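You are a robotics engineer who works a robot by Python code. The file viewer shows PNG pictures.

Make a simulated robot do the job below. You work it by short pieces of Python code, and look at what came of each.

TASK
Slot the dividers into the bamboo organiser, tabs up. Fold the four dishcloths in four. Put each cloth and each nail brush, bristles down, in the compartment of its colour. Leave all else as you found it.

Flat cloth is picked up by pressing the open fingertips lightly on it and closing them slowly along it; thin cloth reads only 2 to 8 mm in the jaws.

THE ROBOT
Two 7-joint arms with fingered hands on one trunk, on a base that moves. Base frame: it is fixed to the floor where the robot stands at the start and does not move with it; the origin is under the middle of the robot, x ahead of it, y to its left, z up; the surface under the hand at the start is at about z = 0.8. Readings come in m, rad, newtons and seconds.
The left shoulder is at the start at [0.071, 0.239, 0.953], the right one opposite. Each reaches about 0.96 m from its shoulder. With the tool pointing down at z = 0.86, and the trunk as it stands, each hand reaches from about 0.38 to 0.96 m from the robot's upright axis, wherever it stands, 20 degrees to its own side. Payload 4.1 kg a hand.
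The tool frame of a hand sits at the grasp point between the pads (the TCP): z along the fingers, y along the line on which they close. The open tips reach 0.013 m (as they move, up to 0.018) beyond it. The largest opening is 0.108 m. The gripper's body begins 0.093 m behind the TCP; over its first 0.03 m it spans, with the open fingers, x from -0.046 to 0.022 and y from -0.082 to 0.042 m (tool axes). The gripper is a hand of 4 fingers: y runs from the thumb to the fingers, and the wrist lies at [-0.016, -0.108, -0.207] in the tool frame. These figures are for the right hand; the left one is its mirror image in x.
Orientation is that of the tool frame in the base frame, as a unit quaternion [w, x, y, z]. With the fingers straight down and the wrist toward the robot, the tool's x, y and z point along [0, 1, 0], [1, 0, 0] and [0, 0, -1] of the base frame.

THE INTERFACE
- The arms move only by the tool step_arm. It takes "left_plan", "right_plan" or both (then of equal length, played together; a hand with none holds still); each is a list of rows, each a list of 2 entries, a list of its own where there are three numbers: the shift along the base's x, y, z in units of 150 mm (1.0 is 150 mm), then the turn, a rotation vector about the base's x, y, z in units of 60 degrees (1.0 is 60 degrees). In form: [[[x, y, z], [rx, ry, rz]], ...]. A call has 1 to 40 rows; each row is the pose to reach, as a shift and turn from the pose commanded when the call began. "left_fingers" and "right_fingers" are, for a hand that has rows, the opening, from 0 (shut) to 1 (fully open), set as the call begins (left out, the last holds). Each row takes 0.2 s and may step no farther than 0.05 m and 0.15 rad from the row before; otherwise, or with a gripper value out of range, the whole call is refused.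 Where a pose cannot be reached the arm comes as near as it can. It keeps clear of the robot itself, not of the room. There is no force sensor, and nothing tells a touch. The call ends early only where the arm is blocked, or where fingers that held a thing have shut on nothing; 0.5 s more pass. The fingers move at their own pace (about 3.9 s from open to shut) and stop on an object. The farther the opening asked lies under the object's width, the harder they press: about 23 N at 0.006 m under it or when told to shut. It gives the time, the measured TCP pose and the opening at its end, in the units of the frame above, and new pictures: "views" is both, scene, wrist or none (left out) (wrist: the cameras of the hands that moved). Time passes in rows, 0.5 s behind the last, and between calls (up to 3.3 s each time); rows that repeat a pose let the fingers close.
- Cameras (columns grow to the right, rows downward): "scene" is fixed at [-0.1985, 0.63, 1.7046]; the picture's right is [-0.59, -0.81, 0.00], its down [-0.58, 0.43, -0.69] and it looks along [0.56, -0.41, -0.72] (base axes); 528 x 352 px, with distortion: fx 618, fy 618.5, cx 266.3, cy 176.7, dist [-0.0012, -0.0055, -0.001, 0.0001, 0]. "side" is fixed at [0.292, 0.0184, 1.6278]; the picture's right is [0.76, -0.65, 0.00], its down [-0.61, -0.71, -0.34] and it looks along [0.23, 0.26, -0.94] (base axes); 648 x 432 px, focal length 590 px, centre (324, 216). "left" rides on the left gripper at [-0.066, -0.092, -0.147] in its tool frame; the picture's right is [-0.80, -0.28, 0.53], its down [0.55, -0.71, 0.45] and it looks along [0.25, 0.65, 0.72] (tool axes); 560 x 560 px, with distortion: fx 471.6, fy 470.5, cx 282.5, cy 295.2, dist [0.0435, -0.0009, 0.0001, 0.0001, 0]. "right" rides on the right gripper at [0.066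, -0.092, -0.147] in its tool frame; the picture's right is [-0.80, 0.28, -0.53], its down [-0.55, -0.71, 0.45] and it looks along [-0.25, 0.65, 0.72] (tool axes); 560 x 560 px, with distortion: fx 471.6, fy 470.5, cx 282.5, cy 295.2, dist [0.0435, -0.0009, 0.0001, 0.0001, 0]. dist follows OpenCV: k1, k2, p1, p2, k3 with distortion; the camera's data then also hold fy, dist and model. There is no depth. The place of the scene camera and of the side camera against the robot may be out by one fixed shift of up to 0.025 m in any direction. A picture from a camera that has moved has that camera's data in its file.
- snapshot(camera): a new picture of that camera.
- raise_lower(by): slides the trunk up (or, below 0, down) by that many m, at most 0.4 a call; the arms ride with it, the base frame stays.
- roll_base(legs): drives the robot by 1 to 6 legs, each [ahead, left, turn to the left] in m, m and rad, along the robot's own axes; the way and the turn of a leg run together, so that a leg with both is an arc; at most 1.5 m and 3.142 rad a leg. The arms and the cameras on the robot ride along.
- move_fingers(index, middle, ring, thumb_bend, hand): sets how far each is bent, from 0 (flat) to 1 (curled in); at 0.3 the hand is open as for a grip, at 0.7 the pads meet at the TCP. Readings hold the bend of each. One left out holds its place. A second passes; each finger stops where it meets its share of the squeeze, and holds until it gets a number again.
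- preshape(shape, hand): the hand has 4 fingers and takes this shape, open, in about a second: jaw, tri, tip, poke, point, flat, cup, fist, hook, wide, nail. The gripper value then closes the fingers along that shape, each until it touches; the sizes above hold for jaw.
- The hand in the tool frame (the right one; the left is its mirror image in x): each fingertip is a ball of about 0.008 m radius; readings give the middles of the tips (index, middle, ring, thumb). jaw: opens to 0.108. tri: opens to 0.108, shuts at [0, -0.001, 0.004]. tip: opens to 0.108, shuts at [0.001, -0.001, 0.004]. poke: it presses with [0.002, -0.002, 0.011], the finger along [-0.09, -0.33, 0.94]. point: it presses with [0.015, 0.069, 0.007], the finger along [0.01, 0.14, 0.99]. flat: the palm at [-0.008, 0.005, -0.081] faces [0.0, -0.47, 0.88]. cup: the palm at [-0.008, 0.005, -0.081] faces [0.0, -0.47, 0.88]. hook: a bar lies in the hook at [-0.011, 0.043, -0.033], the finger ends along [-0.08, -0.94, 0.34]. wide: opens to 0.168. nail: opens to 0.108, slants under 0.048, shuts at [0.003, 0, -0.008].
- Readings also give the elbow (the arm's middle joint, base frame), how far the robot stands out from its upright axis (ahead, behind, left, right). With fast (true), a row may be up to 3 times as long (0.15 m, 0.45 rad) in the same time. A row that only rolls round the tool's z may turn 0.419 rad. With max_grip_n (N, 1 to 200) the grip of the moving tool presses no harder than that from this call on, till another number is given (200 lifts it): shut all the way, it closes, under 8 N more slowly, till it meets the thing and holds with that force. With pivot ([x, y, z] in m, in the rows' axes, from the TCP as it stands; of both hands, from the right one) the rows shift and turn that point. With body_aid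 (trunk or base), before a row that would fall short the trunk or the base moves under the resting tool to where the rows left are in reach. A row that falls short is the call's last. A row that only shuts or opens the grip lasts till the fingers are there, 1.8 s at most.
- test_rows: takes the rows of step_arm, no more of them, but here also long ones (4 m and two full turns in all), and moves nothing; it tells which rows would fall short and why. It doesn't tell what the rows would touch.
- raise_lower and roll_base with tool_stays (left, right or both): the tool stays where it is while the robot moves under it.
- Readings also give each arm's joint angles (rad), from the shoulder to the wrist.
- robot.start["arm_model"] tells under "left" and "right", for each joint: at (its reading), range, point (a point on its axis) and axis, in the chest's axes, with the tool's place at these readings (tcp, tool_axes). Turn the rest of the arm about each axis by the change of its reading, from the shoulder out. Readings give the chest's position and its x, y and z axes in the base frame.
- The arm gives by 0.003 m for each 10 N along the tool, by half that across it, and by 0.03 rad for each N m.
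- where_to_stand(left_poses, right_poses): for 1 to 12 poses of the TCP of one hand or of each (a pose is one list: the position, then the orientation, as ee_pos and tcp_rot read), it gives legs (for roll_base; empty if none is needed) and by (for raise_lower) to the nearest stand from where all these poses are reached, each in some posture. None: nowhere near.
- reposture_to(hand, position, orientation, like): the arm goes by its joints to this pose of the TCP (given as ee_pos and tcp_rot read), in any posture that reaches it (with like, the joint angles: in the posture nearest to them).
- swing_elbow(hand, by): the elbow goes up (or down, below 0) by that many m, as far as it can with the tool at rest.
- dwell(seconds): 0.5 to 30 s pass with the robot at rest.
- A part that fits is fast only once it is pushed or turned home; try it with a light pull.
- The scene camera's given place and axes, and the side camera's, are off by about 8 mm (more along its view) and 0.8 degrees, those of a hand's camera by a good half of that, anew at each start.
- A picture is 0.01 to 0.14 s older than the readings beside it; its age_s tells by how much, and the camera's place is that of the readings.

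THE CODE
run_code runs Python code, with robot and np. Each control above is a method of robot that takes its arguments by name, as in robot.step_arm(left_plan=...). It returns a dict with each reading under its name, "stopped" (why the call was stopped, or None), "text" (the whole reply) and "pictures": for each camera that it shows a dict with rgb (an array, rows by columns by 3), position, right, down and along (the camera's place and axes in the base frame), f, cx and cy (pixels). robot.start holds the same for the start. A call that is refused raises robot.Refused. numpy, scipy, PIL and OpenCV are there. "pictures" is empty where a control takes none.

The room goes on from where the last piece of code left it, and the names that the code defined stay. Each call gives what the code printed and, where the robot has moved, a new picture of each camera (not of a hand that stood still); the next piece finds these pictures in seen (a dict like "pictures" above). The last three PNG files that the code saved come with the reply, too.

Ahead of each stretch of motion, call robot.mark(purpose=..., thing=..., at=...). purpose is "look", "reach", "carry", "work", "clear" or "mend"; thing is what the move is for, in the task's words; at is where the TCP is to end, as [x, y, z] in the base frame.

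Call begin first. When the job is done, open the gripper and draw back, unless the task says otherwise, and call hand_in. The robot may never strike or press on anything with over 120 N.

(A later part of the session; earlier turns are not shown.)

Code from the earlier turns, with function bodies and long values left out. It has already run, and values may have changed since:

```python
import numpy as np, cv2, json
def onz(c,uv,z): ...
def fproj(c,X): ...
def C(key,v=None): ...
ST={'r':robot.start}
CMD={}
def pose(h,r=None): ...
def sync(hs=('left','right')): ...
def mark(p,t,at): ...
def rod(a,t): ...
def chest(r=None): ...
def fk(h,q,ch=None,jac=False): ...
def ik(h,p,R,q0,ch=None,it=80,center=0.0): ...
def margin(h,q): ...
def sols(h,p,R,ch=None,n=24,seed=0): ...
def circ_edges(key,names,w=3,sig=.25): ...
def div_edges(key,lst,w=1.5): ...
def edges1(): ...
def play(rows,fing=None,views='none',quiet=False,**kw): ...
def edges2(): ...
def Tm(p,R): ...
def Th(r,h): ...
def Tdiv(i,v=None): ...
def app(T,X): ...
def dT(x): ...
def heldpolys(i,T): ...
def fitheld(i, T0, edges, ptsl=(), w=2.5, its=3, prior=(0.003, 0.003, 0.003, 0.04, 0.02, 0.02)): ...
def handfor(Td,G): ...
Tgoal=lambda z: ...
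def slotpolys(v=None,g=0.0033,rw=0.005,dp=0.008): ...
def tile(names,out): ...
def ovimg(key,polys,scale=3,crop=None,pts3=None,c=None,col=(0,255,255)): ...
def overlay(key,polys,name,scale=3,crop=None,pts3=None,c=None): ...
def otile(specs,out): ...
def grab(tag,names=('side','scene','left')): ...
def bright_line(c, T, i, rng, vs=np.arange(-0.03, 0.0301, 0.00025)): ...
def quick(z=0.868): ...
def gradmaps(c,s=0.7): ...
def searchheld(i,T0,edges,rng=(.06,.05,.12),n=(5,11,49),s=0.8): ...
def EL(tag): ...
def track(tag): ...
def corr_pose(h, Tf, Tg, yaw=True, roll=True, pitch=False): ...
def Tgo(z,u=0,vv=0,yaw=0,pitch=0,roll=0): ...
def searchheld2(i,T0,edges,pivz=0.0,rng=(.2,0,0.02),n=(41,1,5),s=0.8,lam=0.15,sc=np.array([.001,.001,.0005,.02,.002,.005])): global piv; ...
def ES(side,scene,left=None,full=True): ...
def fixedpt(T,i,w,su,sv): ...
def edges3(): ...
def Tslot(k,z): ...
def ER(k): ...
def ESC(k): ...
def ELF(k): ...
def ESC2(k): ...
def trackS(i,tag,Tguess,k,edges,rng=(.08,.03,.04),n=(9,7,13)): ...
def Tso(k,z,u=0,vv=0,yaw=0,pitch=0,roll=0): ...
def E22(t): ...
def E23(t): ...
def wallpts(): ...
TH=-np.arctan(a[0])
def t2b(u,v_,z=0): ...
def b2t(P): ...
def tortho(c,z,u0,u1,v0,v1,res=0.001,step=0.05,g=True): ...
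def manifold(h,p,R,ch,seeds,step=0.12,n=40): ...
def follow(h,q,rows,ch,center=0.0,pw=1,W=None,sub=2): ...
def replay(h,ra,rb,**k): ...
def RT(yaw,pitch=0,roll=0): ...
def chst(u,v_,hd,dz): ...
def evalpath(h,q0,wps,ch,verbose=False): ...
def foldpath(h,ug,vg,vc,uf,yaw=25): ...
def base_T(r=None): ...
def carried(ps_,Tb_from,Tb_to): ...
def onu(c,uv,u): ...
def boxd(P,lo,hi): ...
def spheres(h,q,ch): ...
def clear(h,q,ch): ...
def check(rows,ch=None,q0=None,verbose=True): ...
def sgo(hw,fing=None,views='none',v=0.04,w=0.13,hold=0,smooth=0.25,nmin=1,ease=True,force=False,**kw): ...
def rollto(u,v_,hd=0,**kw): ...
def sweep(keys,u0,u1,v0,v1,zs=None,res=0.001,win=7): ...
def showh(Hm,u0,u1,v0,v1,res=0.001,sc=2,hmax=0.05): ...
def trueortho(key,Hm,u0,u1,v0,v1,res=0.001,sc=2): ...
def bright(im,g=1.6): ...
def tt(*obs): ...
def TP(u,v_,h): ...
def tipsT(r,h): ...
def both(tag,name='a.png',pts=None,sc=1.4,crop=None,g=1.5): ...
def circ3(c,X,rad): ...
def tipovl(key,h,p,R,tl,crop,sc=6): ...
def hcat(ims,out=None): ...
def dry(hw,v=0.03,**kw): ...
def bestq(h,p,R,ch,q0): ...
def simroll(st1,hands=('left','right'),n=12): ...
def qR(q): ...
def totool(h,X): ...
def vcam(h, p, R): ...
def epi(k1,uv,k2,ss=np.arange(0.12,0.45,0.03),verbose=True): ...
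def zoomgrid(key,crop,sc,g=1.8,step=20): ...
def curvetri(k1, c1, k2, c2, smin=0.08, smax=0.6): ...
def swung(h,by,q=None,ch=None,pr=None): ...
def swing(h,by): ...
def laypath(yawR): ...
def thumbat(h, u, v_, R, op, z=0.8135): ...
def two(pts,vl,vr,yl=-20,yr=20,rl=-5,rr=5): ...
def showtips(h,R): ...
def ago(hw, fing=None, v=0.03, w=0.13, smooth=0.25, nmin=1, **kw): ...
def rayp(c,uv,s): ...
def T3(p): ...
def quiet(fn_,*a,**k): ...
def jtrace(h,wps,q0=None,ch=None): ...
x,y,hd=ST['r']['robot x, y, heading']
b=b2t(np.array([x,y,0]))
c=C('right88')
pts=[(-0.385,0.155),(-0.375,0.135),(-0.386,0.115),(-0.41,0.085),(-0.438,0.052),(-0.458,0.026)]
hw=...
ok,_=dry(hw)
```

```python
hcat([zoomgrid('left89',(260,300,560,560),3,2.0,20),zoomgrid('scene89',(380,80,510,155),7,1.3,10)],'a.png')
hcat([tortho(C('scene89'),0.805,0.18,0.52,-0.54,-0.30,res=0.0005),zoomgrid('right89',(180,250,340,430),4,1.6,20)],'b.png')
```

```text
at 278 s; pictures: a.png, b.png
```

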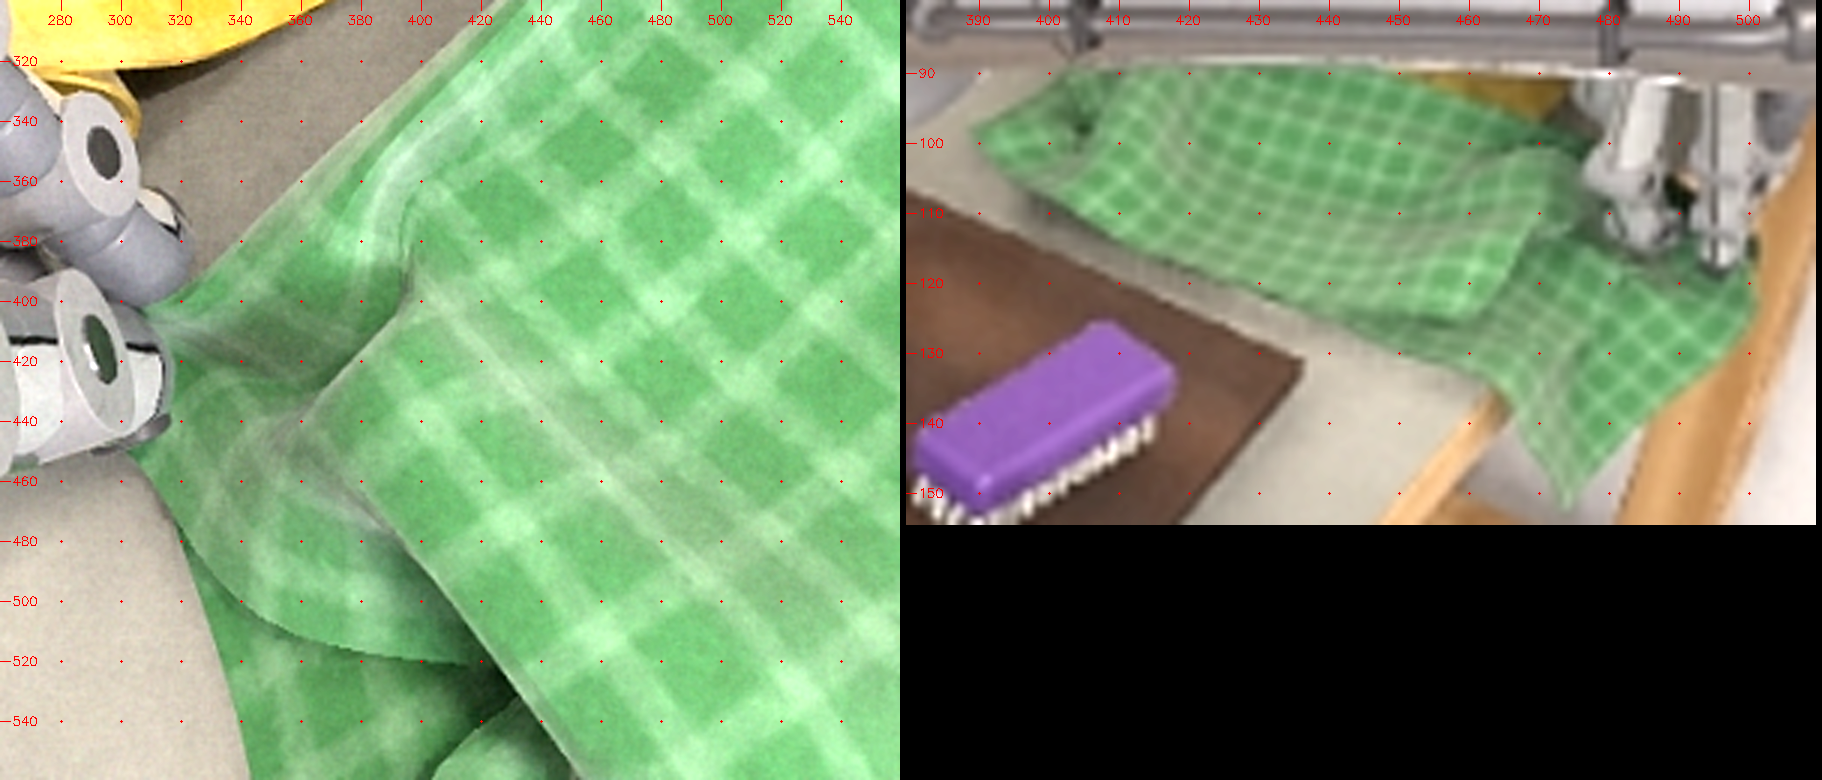

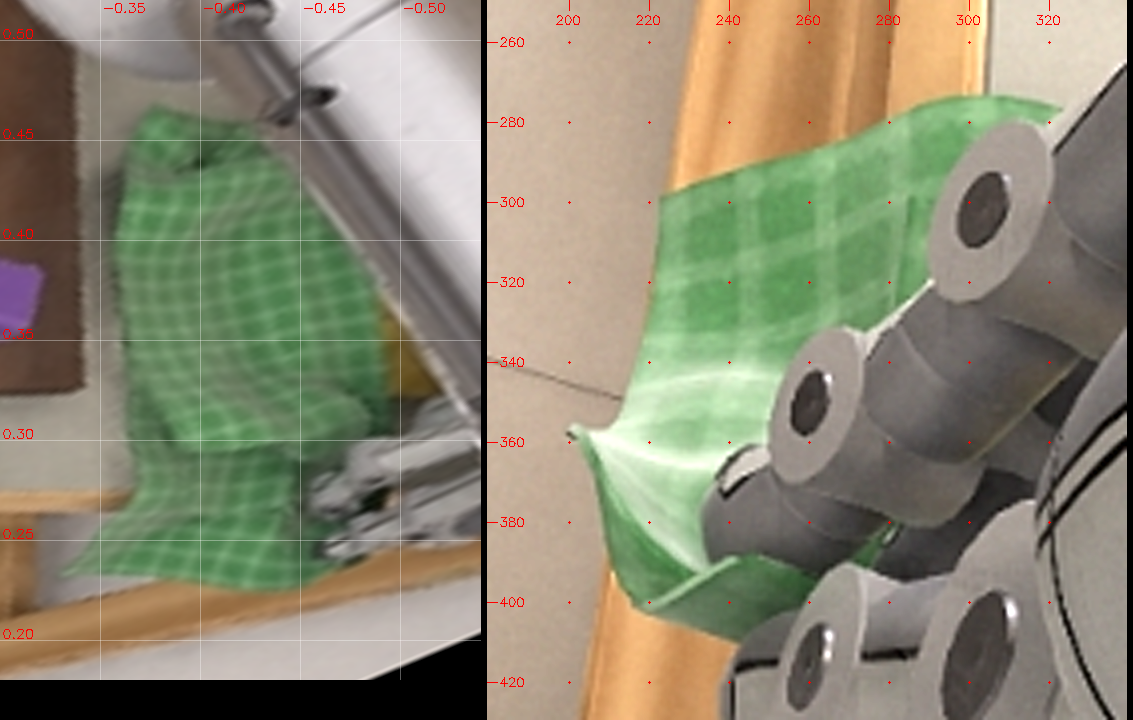

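```python
mark('clear','green dishcloth',TP(0.22,-0.41,0.10))
pl,Rl=pose('left'); pr,Rr=pose('right')
for nm,(h,p,R) in {'L':('left',TP(0.36,-0.33,0.11),RT(-120,0,0)),'L2':('left',TP(0.34,-0.36,0.10),RT(-110,0,-10)),'R':('right',TP(0.24,-0.43,0.08),RT(0,15,0)),'R2':('right',TP(0.22,-0.44,0.07),RT(0,25,0))}.items():
    c=vcam(h,p,R)
    print(nm,np.round(fproj(c,np.array([TP(0.235,-0.35,0),TP(0.235,-0.47,0),TP(0.29,-0.37,0.02),TP(0.46,-0.36,0),TP(0.46,-0.47,0)]))).tolist())
hw={'left':[(pl+[0,0,0.04],Rl),(TP(0.42,-0.39,0.11),RT(-105,0,-5)),(TP(0.37,-0.33,0.11),RT(-115,0,-5))],
    'right':[(pr+[0,0,0.04],Rr),(TP(0.225,-0.47,0.085),RT(40,10,0)),(TP(0.22,-0.45,0.07),RT(0,25,0))]}
dry(hw)
```

```text
L [[469.0, 255.0], [327.0, 212.0], [382.0, 305.0], [250.0, 580.0], [159.0, 464.0]]
L2 [[501.0, 341.0], [353.0, 245.0], [395.0, 373.0], [180.0, 640.0], [108.0, 473.0]]
R [[16.0, 407.0], [246.0, 526.0], [130.0, 325.0], [192.0, 205.0], [298.0, 279.0]]
R2 [[11.0, 372.0], [242.0, 496.0], [120.0, 305.0], [166.0, 221.0], [269.0, 292.0]]
left err 0.0 jm 0.44 {'table': 0.083, 'rack': 0.09} qend [ 1.01  1.08 -1.21  2.07  1.76 -0.91 -0.63] elb [0.35 0.07 1.2 ]
right err 0.0 jm 0.07 {'side': 0.044, 'table': 0.084} qend [-0.36  0.05 -0.86  2.29 -0.55 -0.96  0.32] elb [-0.27 -0.5   0.88]
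arm-arm 0.108 OK
at 278 s; pictures: none, as the robot has not moved
```

```python
hw={'left':[(pl+[0,0,0.04],Rl),(TP(0.43,-0.39,0.11),RT(-105,0,-5)),(TP(0.39,-0.32,0.12),RT(-115,0,-5))],
    'right':[(pr+[0,0,0.04],Rr),(TP(0.25,-0.46,0.09),RT(45,0,0)),(TP(0.255,-0.42,0.09),RT(10,5,0))]}
ok,_=dry(hw)
if ok:
    sgo({'left':[(pl+[0,0,0.002],Rl)],'right':[(pr+[0,0,0.002],Rr)]},fing={'left':0.2,'right':0.25},nmin=4)
    sgo(hw,v=0.025)
    grab('90',['left','right','scene'])
    hcat([C('left90')['rgb'],C('right90')['rgb'],zoomgrid('scene90',(370,40,528,160),4,1.3,20)],'a.png')
```

```text
left err 0.0 jm 0.49 {'table': 0.084, 'rack': 0.09} qend [ 1.02  1.1  -1.18  2.02  1.83 -0.95 -0.69] elb [0.34 0.07 1.2 ]
right err 0.0 jm 0.16 {'side': 0.045, 'table': 0.084} qend [ 0.23  0.19 -0.98  2.3  -0.11 -1.64  0.57] elb [-0.08 -0.62  0.88]
arm-arm 0.105 OK
left err 0.0 jm 0.87 {'table': 0.074, 'rack': 0.083} qend [ 1.03  0.73 -1.31  1.65  1.45 -0.73 -0.28] elb [ 0.37 -0.05  1.13]
right err 0.0 jm 0.4 {'side': 0.05, 'table': 0.075, 'rack': 0.099} qend [ 0.46  0.5  -0.82  2.12  1.04 -1.38 -0.43] elb [-0.03 -0.75  0.95]
arm-arm 0.108 OK
left pos [ 0.5539 -0.3283  0.8275] err mm [-0.5 -0.2  0. ] rot err [-0.002 -0.002  0.   ] w 0.0215 bend [0.61, 0.61, 0.95, 0.62] q [1.035, 0.731, -1.311, 1.662, 1.429, -0.733, -0.267] elbow [0.366, 0.051, 1.132]
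right pos [ 0.3587 -0.3791  0.8273] err mm [-0.5  0.3  0.4] rot err [0.    0.    0.002] w 0.0277 bend [0.59, 0.6, 0.95, 0.59] q [0.456, 0.497, -0.819, 2.128, 1.037, -1.384, -0.428] elbow [0.158, -0.736, 0.953]
t 278.8 stopped None
left err 0.0 jm 0.49 {'table': 0.085, 'rack': 0.091} qend [ 1.02  1.1  -1.18  2.02  1.83 -0.95 -0.69] elb [0.34 0.07 1.2 ]
right err 0.0 jm 0.16 {'side': 0.046, 'table': 0.084} qend [ 0.23  0.19 -0.98  2.3  -0.11 -1.64  0.57] elb [-0.08 -0.62  0.88]
arm-arm 0.105 OK
left pos [ 0.4581 -0.2106  0.9194] err mm [-0.1  0.4  0.4] rot err [-0.    -0.001 -0.002] w 0.0218 bend [0.62, 0.61, 0.95, 0.62] q [1.028, 1.103, -1.187, 2.03, 1.819, -0.946, -0.682] elbow [0.313, 0.161, 1.206]
right pos [ 0.3526 -0.3419  0.8888] err mm [-0.3  0.  -0.2] rot err [-0.001 -0.003  0.003] w 0.0277 bend [0.59, 0.6, 0.95, 0.59] q [0.243, 0.216, -1.0, 2.311, -0.098, -1.63, 0.599] elbow [0.083, -0.633, 0.888]
t 282.4 stopped None
at 282 s; pictures: scene, right, left, side, a.png
```

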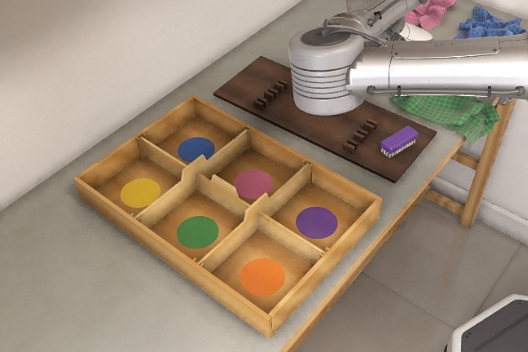

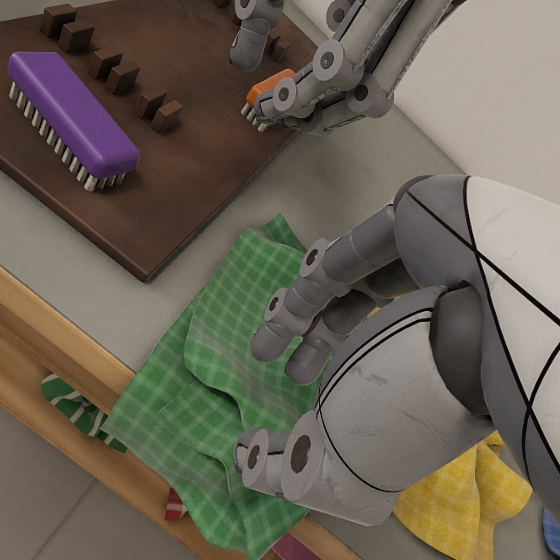

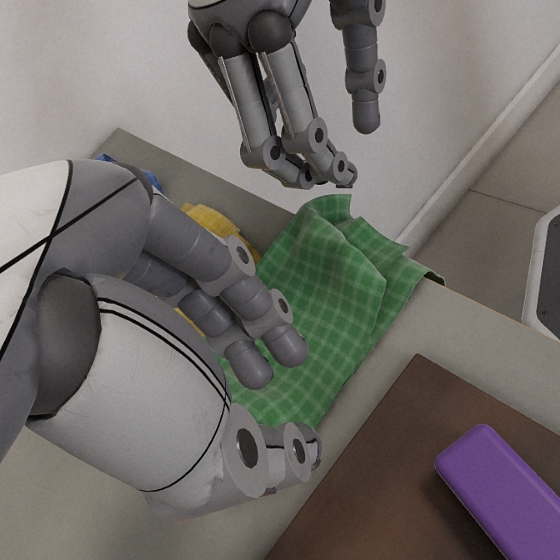

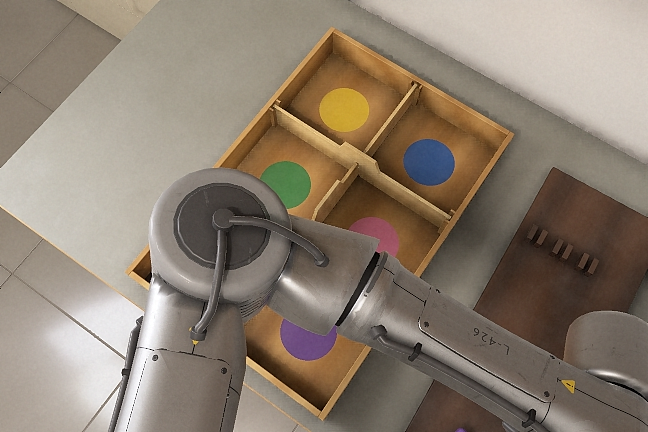

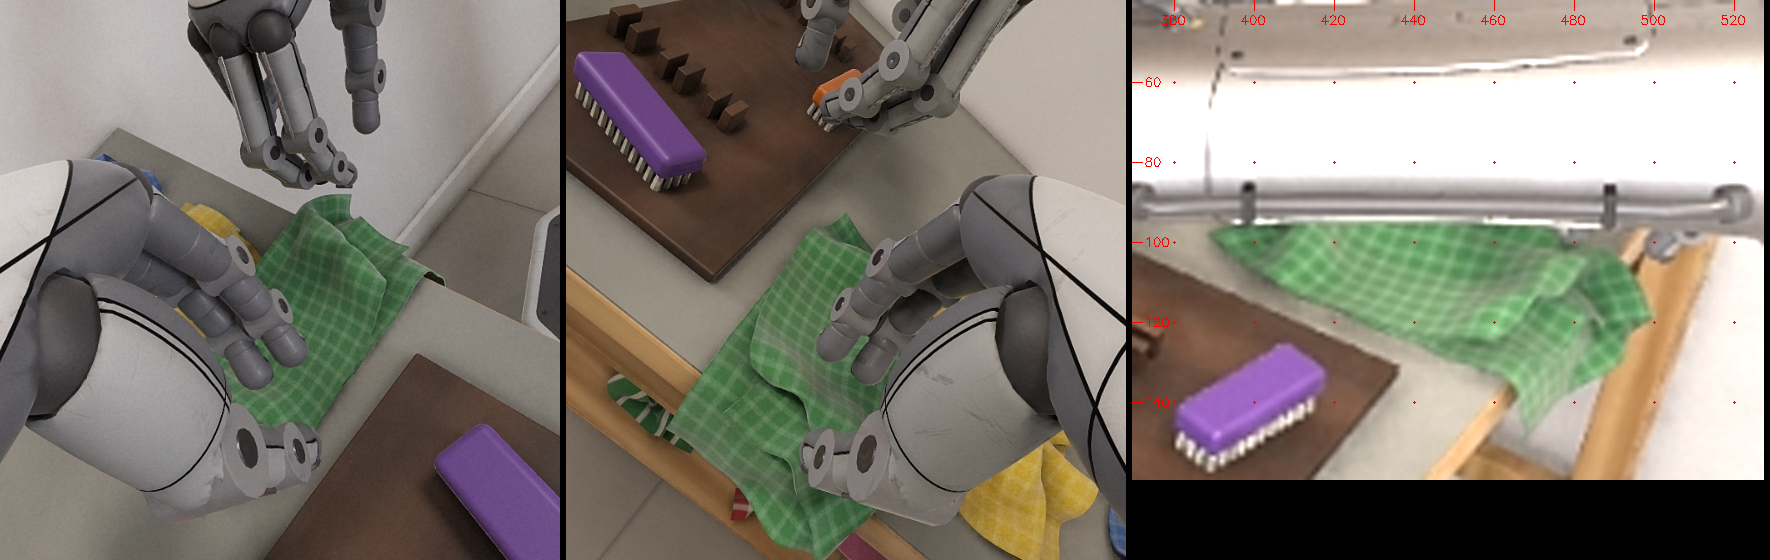

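```python
hcat([zoomgrid('left90',(250,180,460,370),4.5,1.8,20),zoomgrid('right90',(90,290,330,560),3.8,1.8,20)],'a.png')
```

```text
at 282 s; pictures: a.png
```

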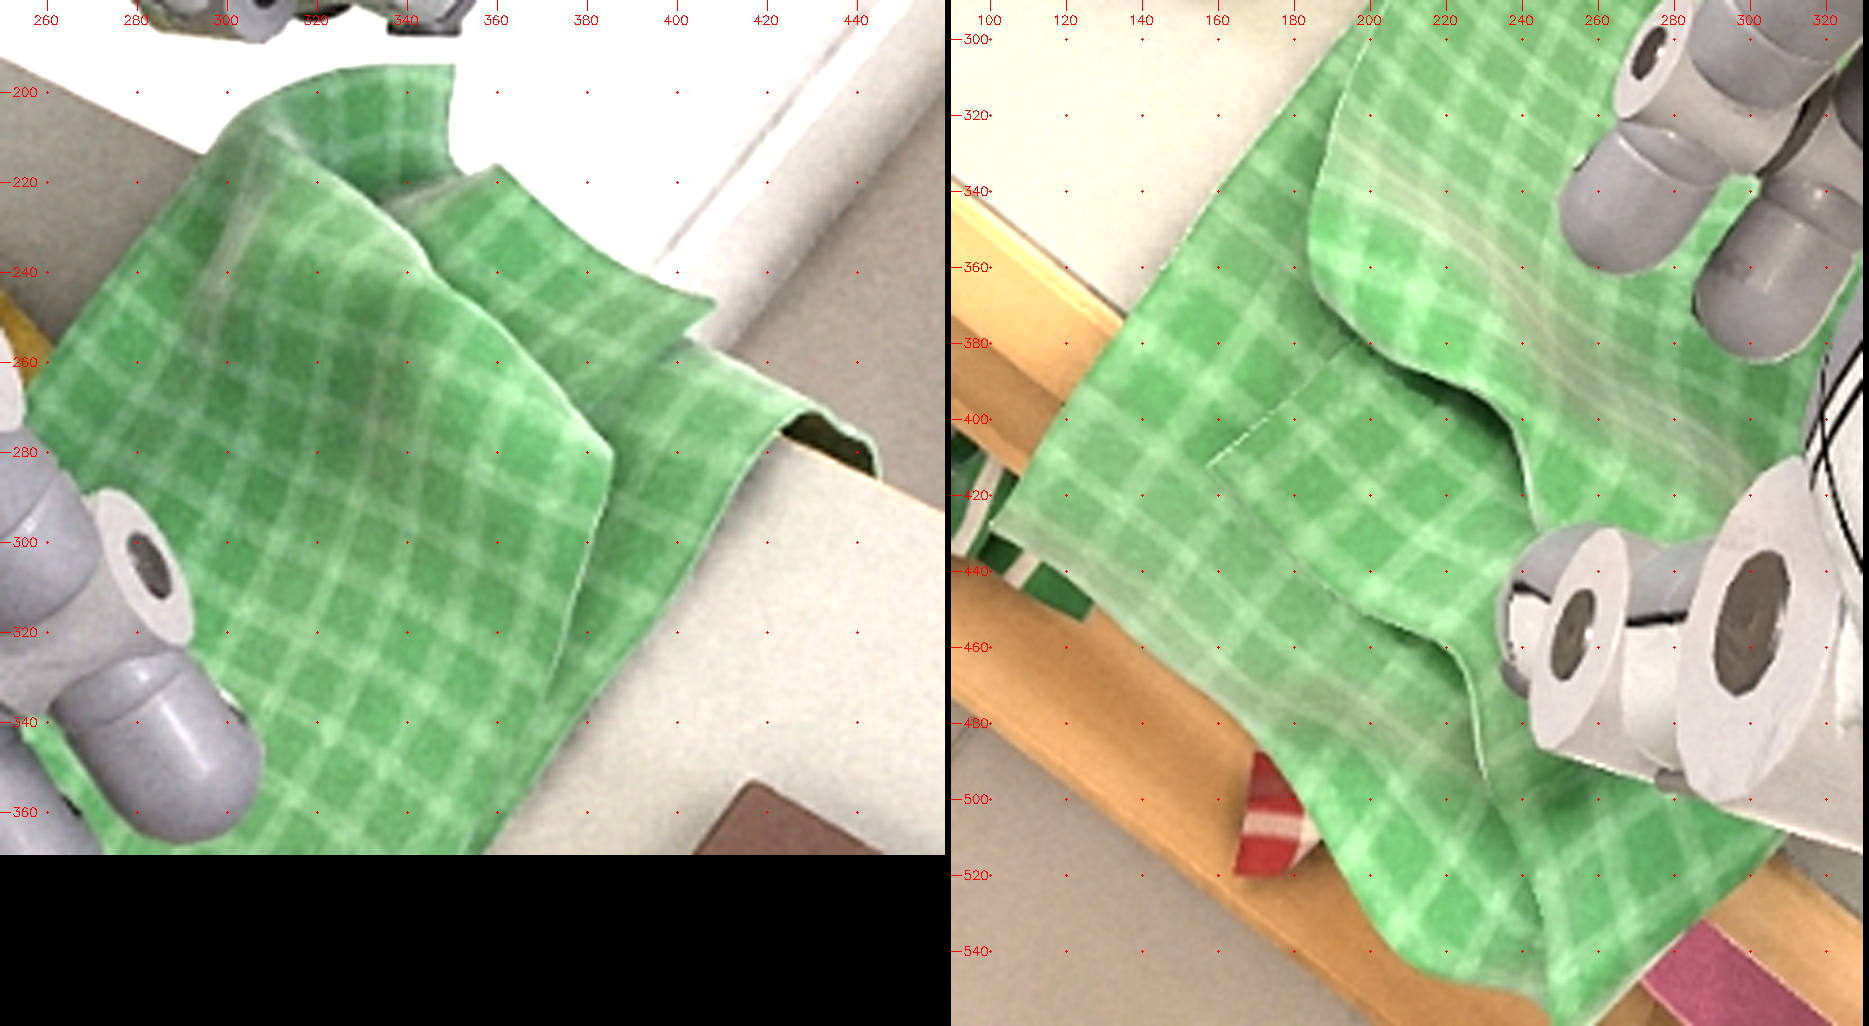

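```python
print('C',tt(('left90',(408,246)),('right90',(157,412))))
print('D',tt(('left90',(445,285)),('right90',(100,428))))
print('F',tt(('left90',(350,194)),('right90',(249,558))))
print('pleat tip',tt(('left90',(386,281)),('right90',(186,366))))
print('top short edge'); r=curvetri('left90',[(408,246),(395,241),(380,232),(368,222),(360,216)],'right90',[(157,412),(165,424),(180,438),(200,453),(220,461),(227,472),(230,492),(243,520),(249,558)])
print('top long edge'); r=curvetri('left90',[(408,246),(398,257),(388,268)],'right90',[(157,412),(175,396),(198,378)])
print('pleat'); r=curvetri('left90',[(386,281),(372,262),(358,250),(345,238),(330,224),(315,213)],'right90',[(184,355),(188,369),(205,386),(228,395),(238,404),(243,428),(270,450),(300,470)])
print('open edge top'); r=curvetri('left90',[(385,287),(379,305),(372,330),(365,350)],'right90',[(184,355),(186,335),(192,310),(203,288),(220,262),(240,235)])
print('open edge bottom'); r=curvetri('left90',[(430,271),(420,278),(408,297),(395,320),(380,338),(362,362)],'right90',[(100,428),(118,398),(136,373),(160,338),(180,315),(197,296),(220,262)])
for uv in [(281,213),(248,227),(305,250)]:
    print(uv,T3(np.ravel(onz(C('right90'),uv,0.805))),T3(np.ravel(onz(C('right90'),uv,0.82))))
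hcat([zoomgrid('right90',(200,190,330,320),5,1.8,20),tortho(C('right90'),0.806,0.2,0.5,-0.52,-0.32,res=0.0004)],'a.png')
```

```text
[ 0.2632 -0.3937  0.0057] [array([0.2, 0. ]), array([0.2, 0. ])]
C [ 0.2632 -0.3937  0.0057]
[ 0.2591 -0.3778 -0.0405] [array([0.1, 0. ]), array([0.1, 0. ])]
D [ 0.2591 -0.3778 -0.0405]
[ 0.2383 -0.477  -0.0036] [array([-0.2, -0.1]), array([-0.4,  0. ])]
F [ 0.2383 -0.477  -0.0036]
[ 0.2938 -0.3897  0.0073] [array([-1.7, -0.3]), array([-2. , -0.1])]
pleat tip [ 0.2938 -0.3897  0.0073]
top short edge
(408, 246) [ 0.263 -0.394  0.006] res 0.2 toolL [-0.073  0.121  0.121]
(395, 241) [ 0.262 -0.408  0.002] res 0.2 toolL [-0.068  0.134  0.125]
(380, 232) [ 0.261 -0.422  0.004] res 0.1 toolL [-0.063  0.147  0.123]
(368, 222) [ 0.261 -0.432  0.01 ] res 0.2 toolL [-0.06   0.156  0.116]
(360, 216) [ 0.259 -0.441  0.011] res 0.2 toolL [-0.057  0.165  0.115]
top long edge
(408, 246) [ 0.263 -0.394  0.006] res 0.2 toolL [-0.073  0.121  0.121]
(398, 257) [ 0.273 -0.395  0.004] res 0.3 toolL [-0.063  0.118  0.122]
(388, 268) [ 0.283 -0.397  0.002] res 0.3 toolL [-0.054  0.116  0.123]
pleat
(386, 281) [ 0.295 -0.385  0.013] res 1.2 toolL [-0.049  0.099  0.112]
(372, 262) [ 0.288 -0.403  0.014] res 0.2 toolL [-0.047  0.118  0.111]
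(358, 250) [ 0.287 -0.414  0.02 ] res 0.2 toolL [-0.044  0.129  0.104]
(345, 238) [ 0.283 -0.431  0.018] res 0.2 toolL [-0.04   0.146  0.106]
(330, 224) [ 0.279 -0.45   0.02 ] res 0.3 toolL [-0.036  0.165  0.104]
(315, 213) [ 0.278 -0.465  0.024] res 0.5 toolL [-0.031  0.179  0.099]
open edge top
(385, 287) [ 0.298 -0.385  0.009] res 1.3 toolL [-0.046  0.098  0.116]
(379, 305) [ 0.312 -0.377  0.014] res 0.2 toolL [-0.037  0.085  0.11 ]
(372, 330) [ 0.327 -0.372  0.008] res 0.3 toolL [-0.025  0.074  0.115]
(365, 350) [ 0.339 -0.371  0.002] res 0.2 toolL [-0.014  0.068  0.12 ]
open edge bottom
(430, 271) [ 0.27  -0.373 -0.002] res 0.3 toolL [-0.075  0.1    0.13 ]
(420, 278) [ 0.28  -0.372  0.004] res 0.4 toolL [-0.068  0.094  0.123]
(408, 297) [ 0.295 -0.37   0.004] res 0.2 toolL [-0.055  0.086  0.122]
(395, 320) [ 0.311 -0.369 -0.   ] res 0.2 toolL [-0.04   0.078  0.125]
(380, 338) [ 0.327 -0.369  0.   ] res 0.3 toolL [-0.026  0.071  0.123]
(362, 362) [ 0.347 -0.369 -0.001] res 0.1 toolL [-0.008  0.063  0.122]
(281, 213) [ 0.471 -0.374  0.006] [ 0.449 -0.374  0.021]
(248, 227) [ 0.427 -0.362  0.006] [ 0.409 -0.363  0.021]
(305, 250) [ 0.455 -0.409  0.006] [ 0.434 -0.406  0.021]
at 282 s; pictures: a.png
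```

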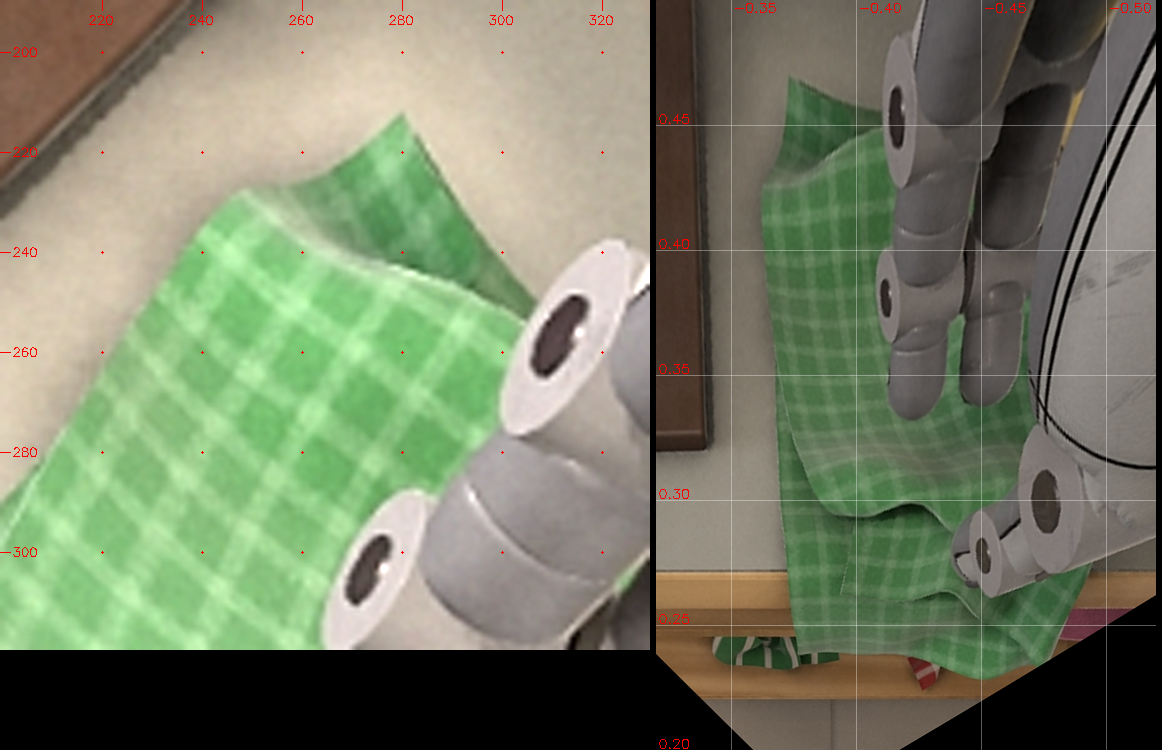

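```python
r=curvetri('left90',[(150,143),(220,176),(280,205),(440,288),(470,301),(520,322)],'right90',[(0,265),(70,320),(135,372),(310,512),(368,559)])
def onu_(c,uv,u):
    a=T3(rayp(c,uv,0.1)); 
    A=np.array(b2t(rayp(c,uv,0.1))); B=np.array(b2t(rayp(c,uv,0.3))); t=(u-A[0])/(B[0]-A[0]); P=A+t*(B-A); P[2]-=0.799; return np.round(P,4)
for k,uvs in (('right90',[(0,265),(70,320),(135,372)]),('left90',[(440,288),(470,301),(520,322),(280,205)]),('right89',[(305,250),(312,100),(292,500)])):
    print(k,[np.round(b2t(np.ravel(onz(C(k),uv,0.7995))),4)[:2] for uv in uvs])
hcat([zoomgrid('right90',(0,240,160,460),4,1.5,10),zoomgrid('left90',(400,250,560,360),5,1.5,10)],'a.png')
```

```text
(150, 143) [ 0.316 -0.576  0.101] res 208.7 toolL [0.044 0.264 0.016]
(220, 176) [ 0.293 -0.563  0.043] res 86.3 toolL [0.022 0.262 0.075]
(280, 205) [ 0.276 -0.526  0.003] res 0.6 toolL [-0.005  0.235  0.118]
(440, 288) [ 0.277 -0.359 -0.002] res 0.7 toolL [-0.074  0.084  0.129]
(470, 301) [ 0.277 -0.338 -0.001] res 0.3 toolL [-0.084  0.065  0.129]
(520, 322) [ 0.275 -0.306  0.001] res 0.9 toolL [-0.099  0.037  0.129]
right90 [array([ 0.2755, -0.2847]), array([ 0.2758, -0.3283]), array([ 0.2759, -0.3716])]
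left90 [array([ 0.2783, -0.358 ]), array([ 0.2773, -0.337 ]), array([ 0.2754, -0.3064]), array([ 0.2754, -0.5291])]
right89 [array([ 0.2757, -0.3534]), array([ 0.2745, -0.2084]), array([ 0.2759, -0.4883])]
at 282 s; pictures: a.png
```

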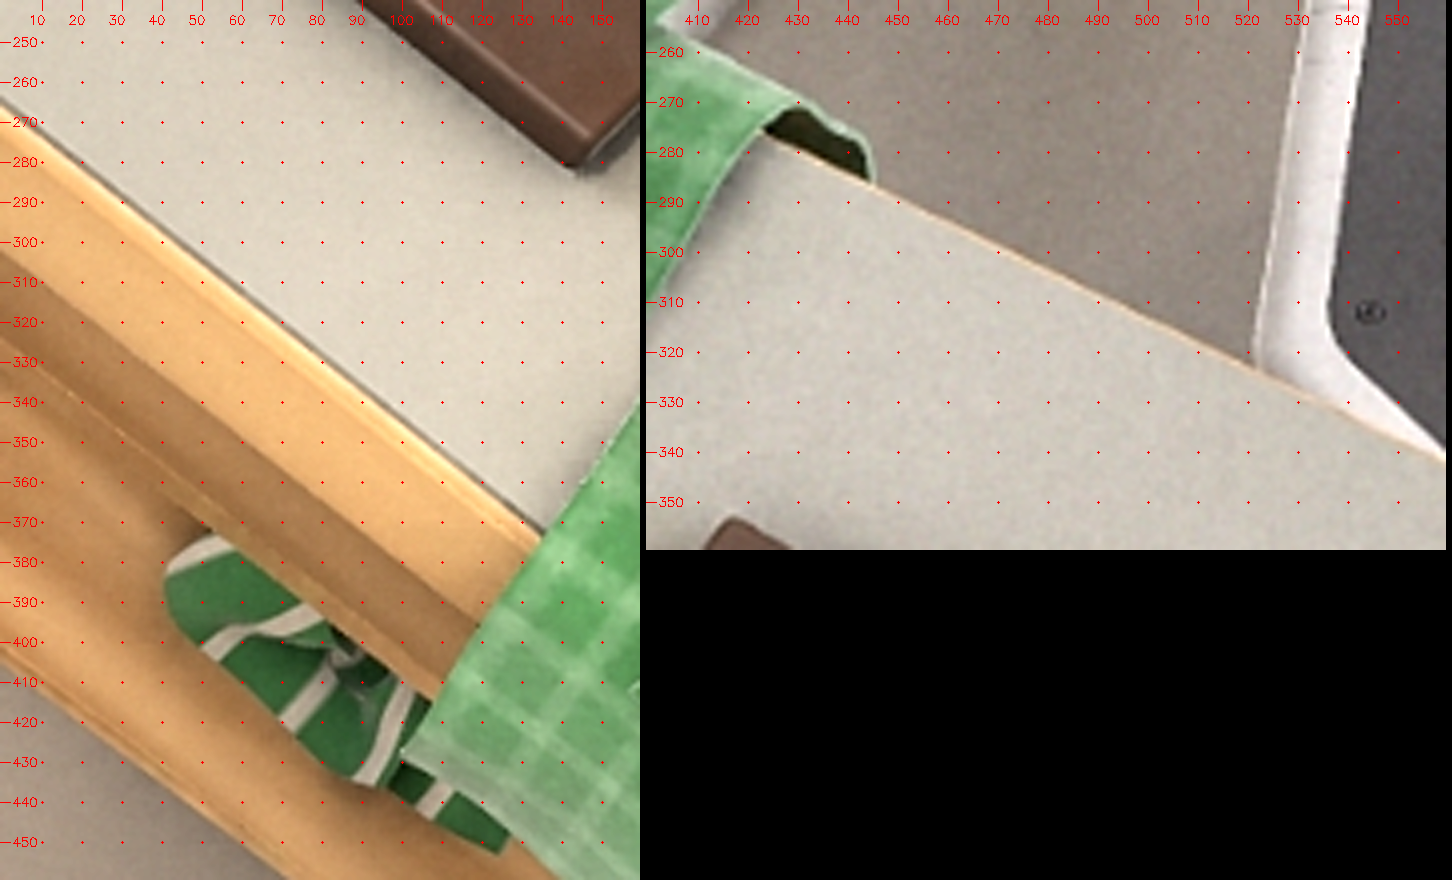

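```python
print([onu_(C('right90'),uv,0.274) for uv in [(0,303),(60,351),(120,397)]])
print([onu_(C('right90'),uv,0.30) for uv in [(0,323),(60,372)]])
def ride(st):
    "poses and chest after the base has moved to stand st, arms riding"
    ch=chst(*st); q={h:np.array(ST['r'][h+'_joint angles']) for h in ('left','right')}
    return ch,q
def dryat(st,hw,q=None,v=0.03):
    ch,q0=ride(st)
    if q is not None: q0=q
    old={h:CMD[h] for h in CMD}
    try:
        for h in ('left','right'):
            f_=fk(h,q0[h],ch); CMD[h]=(f_[0],f_[1])
        return dry(hw,v=v,ch=ch,q0=q0)
    finally:
        for h in old: CMD[h]=old[h]
print(type(CMD['right']),CMD['right'])
F=[(TP(0.26,-0.42,0.04),RT(0,50,0)),(TP(0.25,-0.42,-0.03),RT(0,60,0)),(TP(0.28,-0.425,-0.005),RT(0,60,0)),(TP(0.245,-0.425,0.005),RT(0,60,0)),(TP(0.33,-0.42,0.17),RT(0,45,0)),(TP(0.38,-0.40,0.33),RT(0,40,0))]
for st in [(-0.30,-0.30,-20,0.3),(-0.35,-0.25,-10,0.3),(-0.35,-0.2,0,0.3),(-0.40,-0.2,0,0.3),(-0.35,-0.2,0,0.15)]:
    print(st); dryat(st,{'right':F})
```

```text
[array([ 0.274 , -0.2918, -0.0277]), array([ 0.274 , -0.3325, -0.0287]), array([ 0.274 , -0.3746, -0.0274])]
[array([ 0.3   , -0.2805, -0.1008]), array([ 0.3   , -0.332 , -0.1037])]
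<class 'tuple'> (array([ 0.3529, -0.3419,  0.889 ]), array([[-0.4169,  0.9055,  0.0792],
       [ 0.9089,  0.4154,  0.0363],
       [ 0.    ,  0.0872, -0.9962]]))
(-0.3, -0.3, -20, 0.3)
right err 0.0 jm 0.22 {'table': 0.051} qend [ 0.74 -0.11 -0.66  1.78 -0.33 -1.22  0.63] elb [-0.04 -0.55  0.98]
arm-arm 0.021 OK
(-0.35, -0.25, -10, 0.3)
right err 0.0 jm 0.21 {'table': 0.05} qend [ 0.76  0.23 -0.59  1.83 -0.19 -1.21  0.76] elb [-0.04 -0.58  1.  ]
arm-arm 0.101 OK
(-0.35, -0.2, 0, 0.3)
right err 0.0 jm 0.0 {'table': 0.051} qend [ 0.65  0.62 -0.54  2.02 -0.08 -1.23  0.92] elb [-0.02 -0.62  1.02]
arm-arm 0.111 OK
(-0.4, -0.2, 0, 0.3)
right err 0.0 jm 0.02 {'table': 0.051} qend [ 0.73  0.62 -0.57  1.85 -0.05 -1.13  0.95] elb [-0.05 -0.61  1.04]
arm-arm 0.11 OK
(-0.35, -0.2, 0, 0.15)
right err 0.0 jm 0.16 {'table': 0.05} qend [ 0.93  0.62 -0.4   2.05  0.16 -1.5   0.78] elb [ 0.05 -0.6   0.96]
arm-arm 0.11 OK
at 282 s; pictures: none, as the robot has not moved
```

```python
mark('reach','green dishcloth',TP(0.25,-0.41,0.0))
rollto(-0.32,-0.29,-15); sync()
print(T3(pose('left')[0]),T3(pose('right')[0]))
for nm,(p,R) in {'a':(TP(0.26,-0.27,0.07),RT(-110,10,0)),'b':(TP(0.25,-0.27,0.06),RT(-115,15,0)),'c':(TP(0.27,-0.28,0.06),RT(-120,15,0))}.items():
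    c=vcam('left',p,R); print(nm,T3(c['position']),np.round(fproj(c,np.array([TP(0.26,-0.38,-0.04),TP(0.24,-0.47,0),TP(0.29,-0.39,0.02),TP(0.46,-0.37,0)]))).tolist())
hw={'right':[(TP(0.17,-0.41,0.06),RT(3,35,0)),(TP(0.245,-0.412,0.002),RT(0,55,0))],'left':[(TP(0.245,-0.27,0.09),RT(-115,8,0)),(TP(0.26,-0.275,0.06),RT(-118,15,0))]}
dry(hw)
```

```text
base [-0.3198 -0.2856  0.    ] -15.215123521330765 None [0.62, 0.29, 0.59, 0.37] L [ 0.2248 -0.2681  0.9191] R [ 0.0978 -0.3793  0.8885]
[ 0.225 -0.268  0.12 ] [ 0.098 -0.379  0.089]
a [ 0.411 -0.188  0.21 ] [[501.0, 231.0], [398.0, 152.0], [425.0, 202.0], [279.0, 457.0]]
b [ 0.412 -0.191  0.189] [[491.0, 259.0], [382.0, 187.0], [410.0, 230.0], [266.0, 510.0]]
c [ 0.438 -0.215  0.189] [[515.0, 248.0], [392.0, 184.0], [437.0, 219.0], [311.0, 522.0]]
right err 0.0 jm 0.22 {'table': 0.073} qend [ 0.07  0.16 -0.72  1.41 -1.89 -0.5   2.09] elb [-0.27 -0.59  0.87]
left err 0.0 jm 0.5 {'org': 0.093, 'rack': 0.065} qend [ 0.85  0.97 -1.03  1.68  2.1  -1.02 -1.28] elb [0.14 0.11 1.14]
arm-arm 0.108 OK
at 284 s; pictures: scene, right, left, side
```

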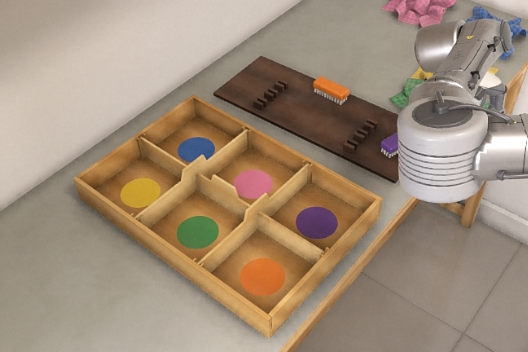

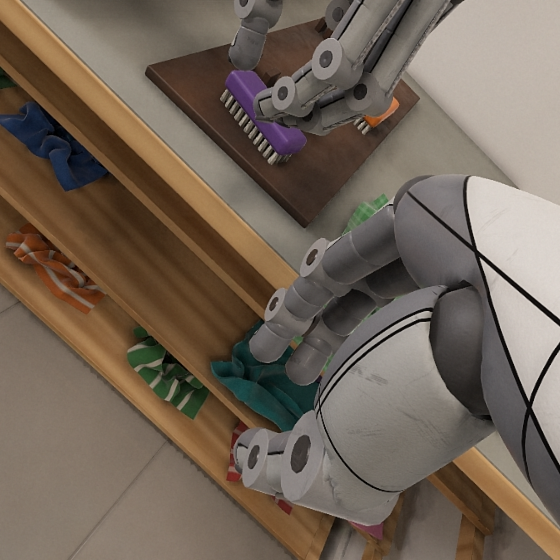

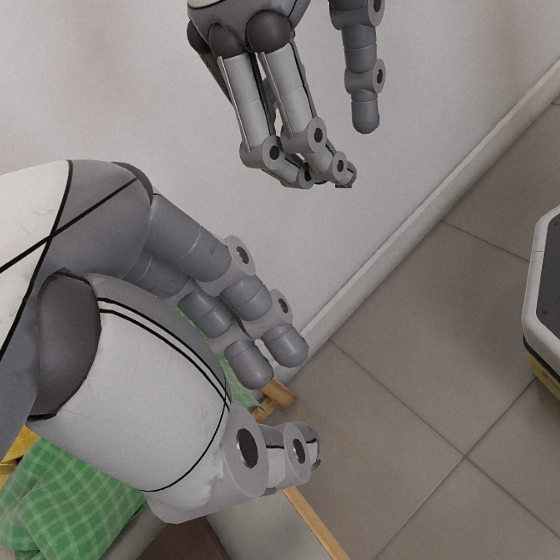

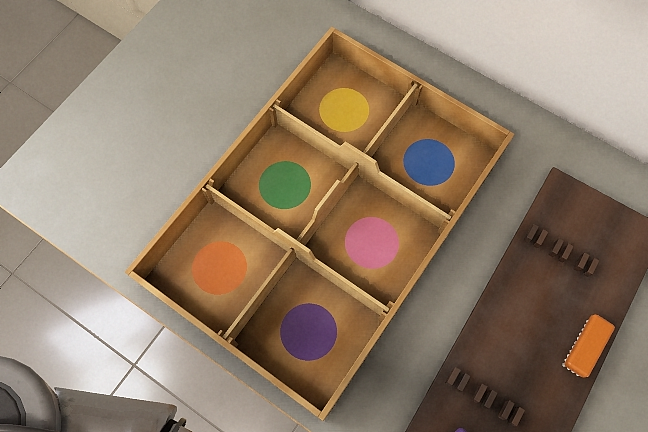

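```python
grab('91',['left','right'])
CAMOFF={}
for h in ('left','right'):
    c=C(h+'91'); p,R=pose(h)
    CAMOFF[h]=(dict(c),R.T@(np.array(c['position'])-p),R.T@np.array(c['right']),R.T@np.array(c['down']),R.T@np.array(c['along']))
    print(np.round(CAMOFF[h][1],4))
def vcam(h,p,R):
    c0,o,r_,d_,a_=CAMOFF[h]; c=dict(c0)
    c['position']=list(p+R@o); c['right']=list(R@r_); c['down']=list(R@d_); c['along']=list(R@a_)
    return c
P=np.array([TP(0.26,-0.38,-0.04),TP(0.24,-0.47,0),TP(0.29,-0.39,0.02),TP(0.46,-0.37,0)])
for nm,(p,R) in {'a':(TP(0.30,-0.28,0.09),RT(-100,10,0)),'b':(TP(0.29,-0.29,0.07),RT(-85,15,0)),'c':(TP(0.28,-0.29,0.07),RT(-75,15,0)),'d':(TP(0.30,-0.30,0.08),RT(-85,10,0))}.items():
    c=vcam('left',p,R); print(nm,T3(c['position']),np.round(fproj(c,P)).tolist())
```

```text
[-0.0655 -0.0891 -0.1446]
[ 0.0667 -0.0907 -0.1534]
a [ 0.255 -0.158  0.217] [[382.0, 342.0], [324.0, 234.0], [298.0, 316.0], [133.0, 511.0]]
b [ 0.214 -0.173  0.187] [[410.0, 350.0], [375.0, 219.0], [317.0, 306.0], [133.0, 461.0]]
c [ 0.185 -0.188  0.187] [[420.0, 352.0], [405.0, 209.0], [327.0, 300.0], [147.0, 421.0]]
d [ 0.225 -0.193  0.207] [[426.0, 346.0], [385.0, 210.0], [333.0, 306.0], [145.0, 461.0]]
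at 284 s; pictures: none, as the robot has not moved
```

```python
hw={'right':[(TP(0.17,-0.40,0.06),RT(3,35,0)),(TP(0.244,-0.412,-0.002),RT(0,55,0))],'left':[(TP(0.25,-0.275,0.10),RT(-98,6,0)),(TP(0.28,-0.29,0.08),RT(-85,12,0))]}
sgo(hw,fing={'right':0.7},v=0.025,hold=1)
print(tipsT(ST['r'],'right')); print(ST['r']['right_fingertips'])
grab('92',['left','right'])
hcat([zoomgrid('left92',(260,120,560,440),3,1.6,20),zoomgrid('right92',(60,200,380,540),2.8,1.6,20)],'a.png')
```

```text
right err 0.0 jm 0.22 {'table': 0.072} qend [ 0.09  0.18 -0.75  1.4  -1.86 -0.53  2.1 ] elb [-0.27 -0.6   0.87]
left err 0.0 jm 0.47 {'rack': 0.081} qend [ 0.83  1.1  -1.18  2.    1.42 -0.51 -0.3 ] elb [0.12 0.15 1.16]
arm-arm 0.108 OK
right pos [ 0.3398 -0.3371  0.7976] err mm [-0.4 -0.2  0.6] rot err [-0.003 -0.006  0.001] w 0.0757 bend [0.42, 0.42, 0.95, 0.42] q [0.148, 0.241, -0.873, 1.407, -1.728, -0.641, 2.059] elbow [-0.089, -0.666, 0.882]
left pos [ 0.3439 -0.2097  0.8797] err mm [-0.3  0.1  0.7] rot err [ 0.001  0.004 -0.004] w 0.0218 bend [0.62, 0.61, 0.95, 0.62] q [0.831, 1.105, -1.175, 2.005, 1.417, -0.518, -0.288] elbow [0.078, 0.172, 1.158]
t 287.0 stopped None
[[ 0.273  -0.4028  0.8319]
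 [ 0.2719 -0.4206  0.833 ]
 [ 0.1896 -0.4391  0.8254]
 [ 0.2193 -0.4167  0.7581]]
[[0.009, 0.045, 0.0047], [-0.0088, 0.0452, 0.0032], [-0.0271, -0.008, -0.0601], [-0.0044, -0.0463, 0.0026]]
at 287 s; pictures: scene, right, left, side, a.png
```

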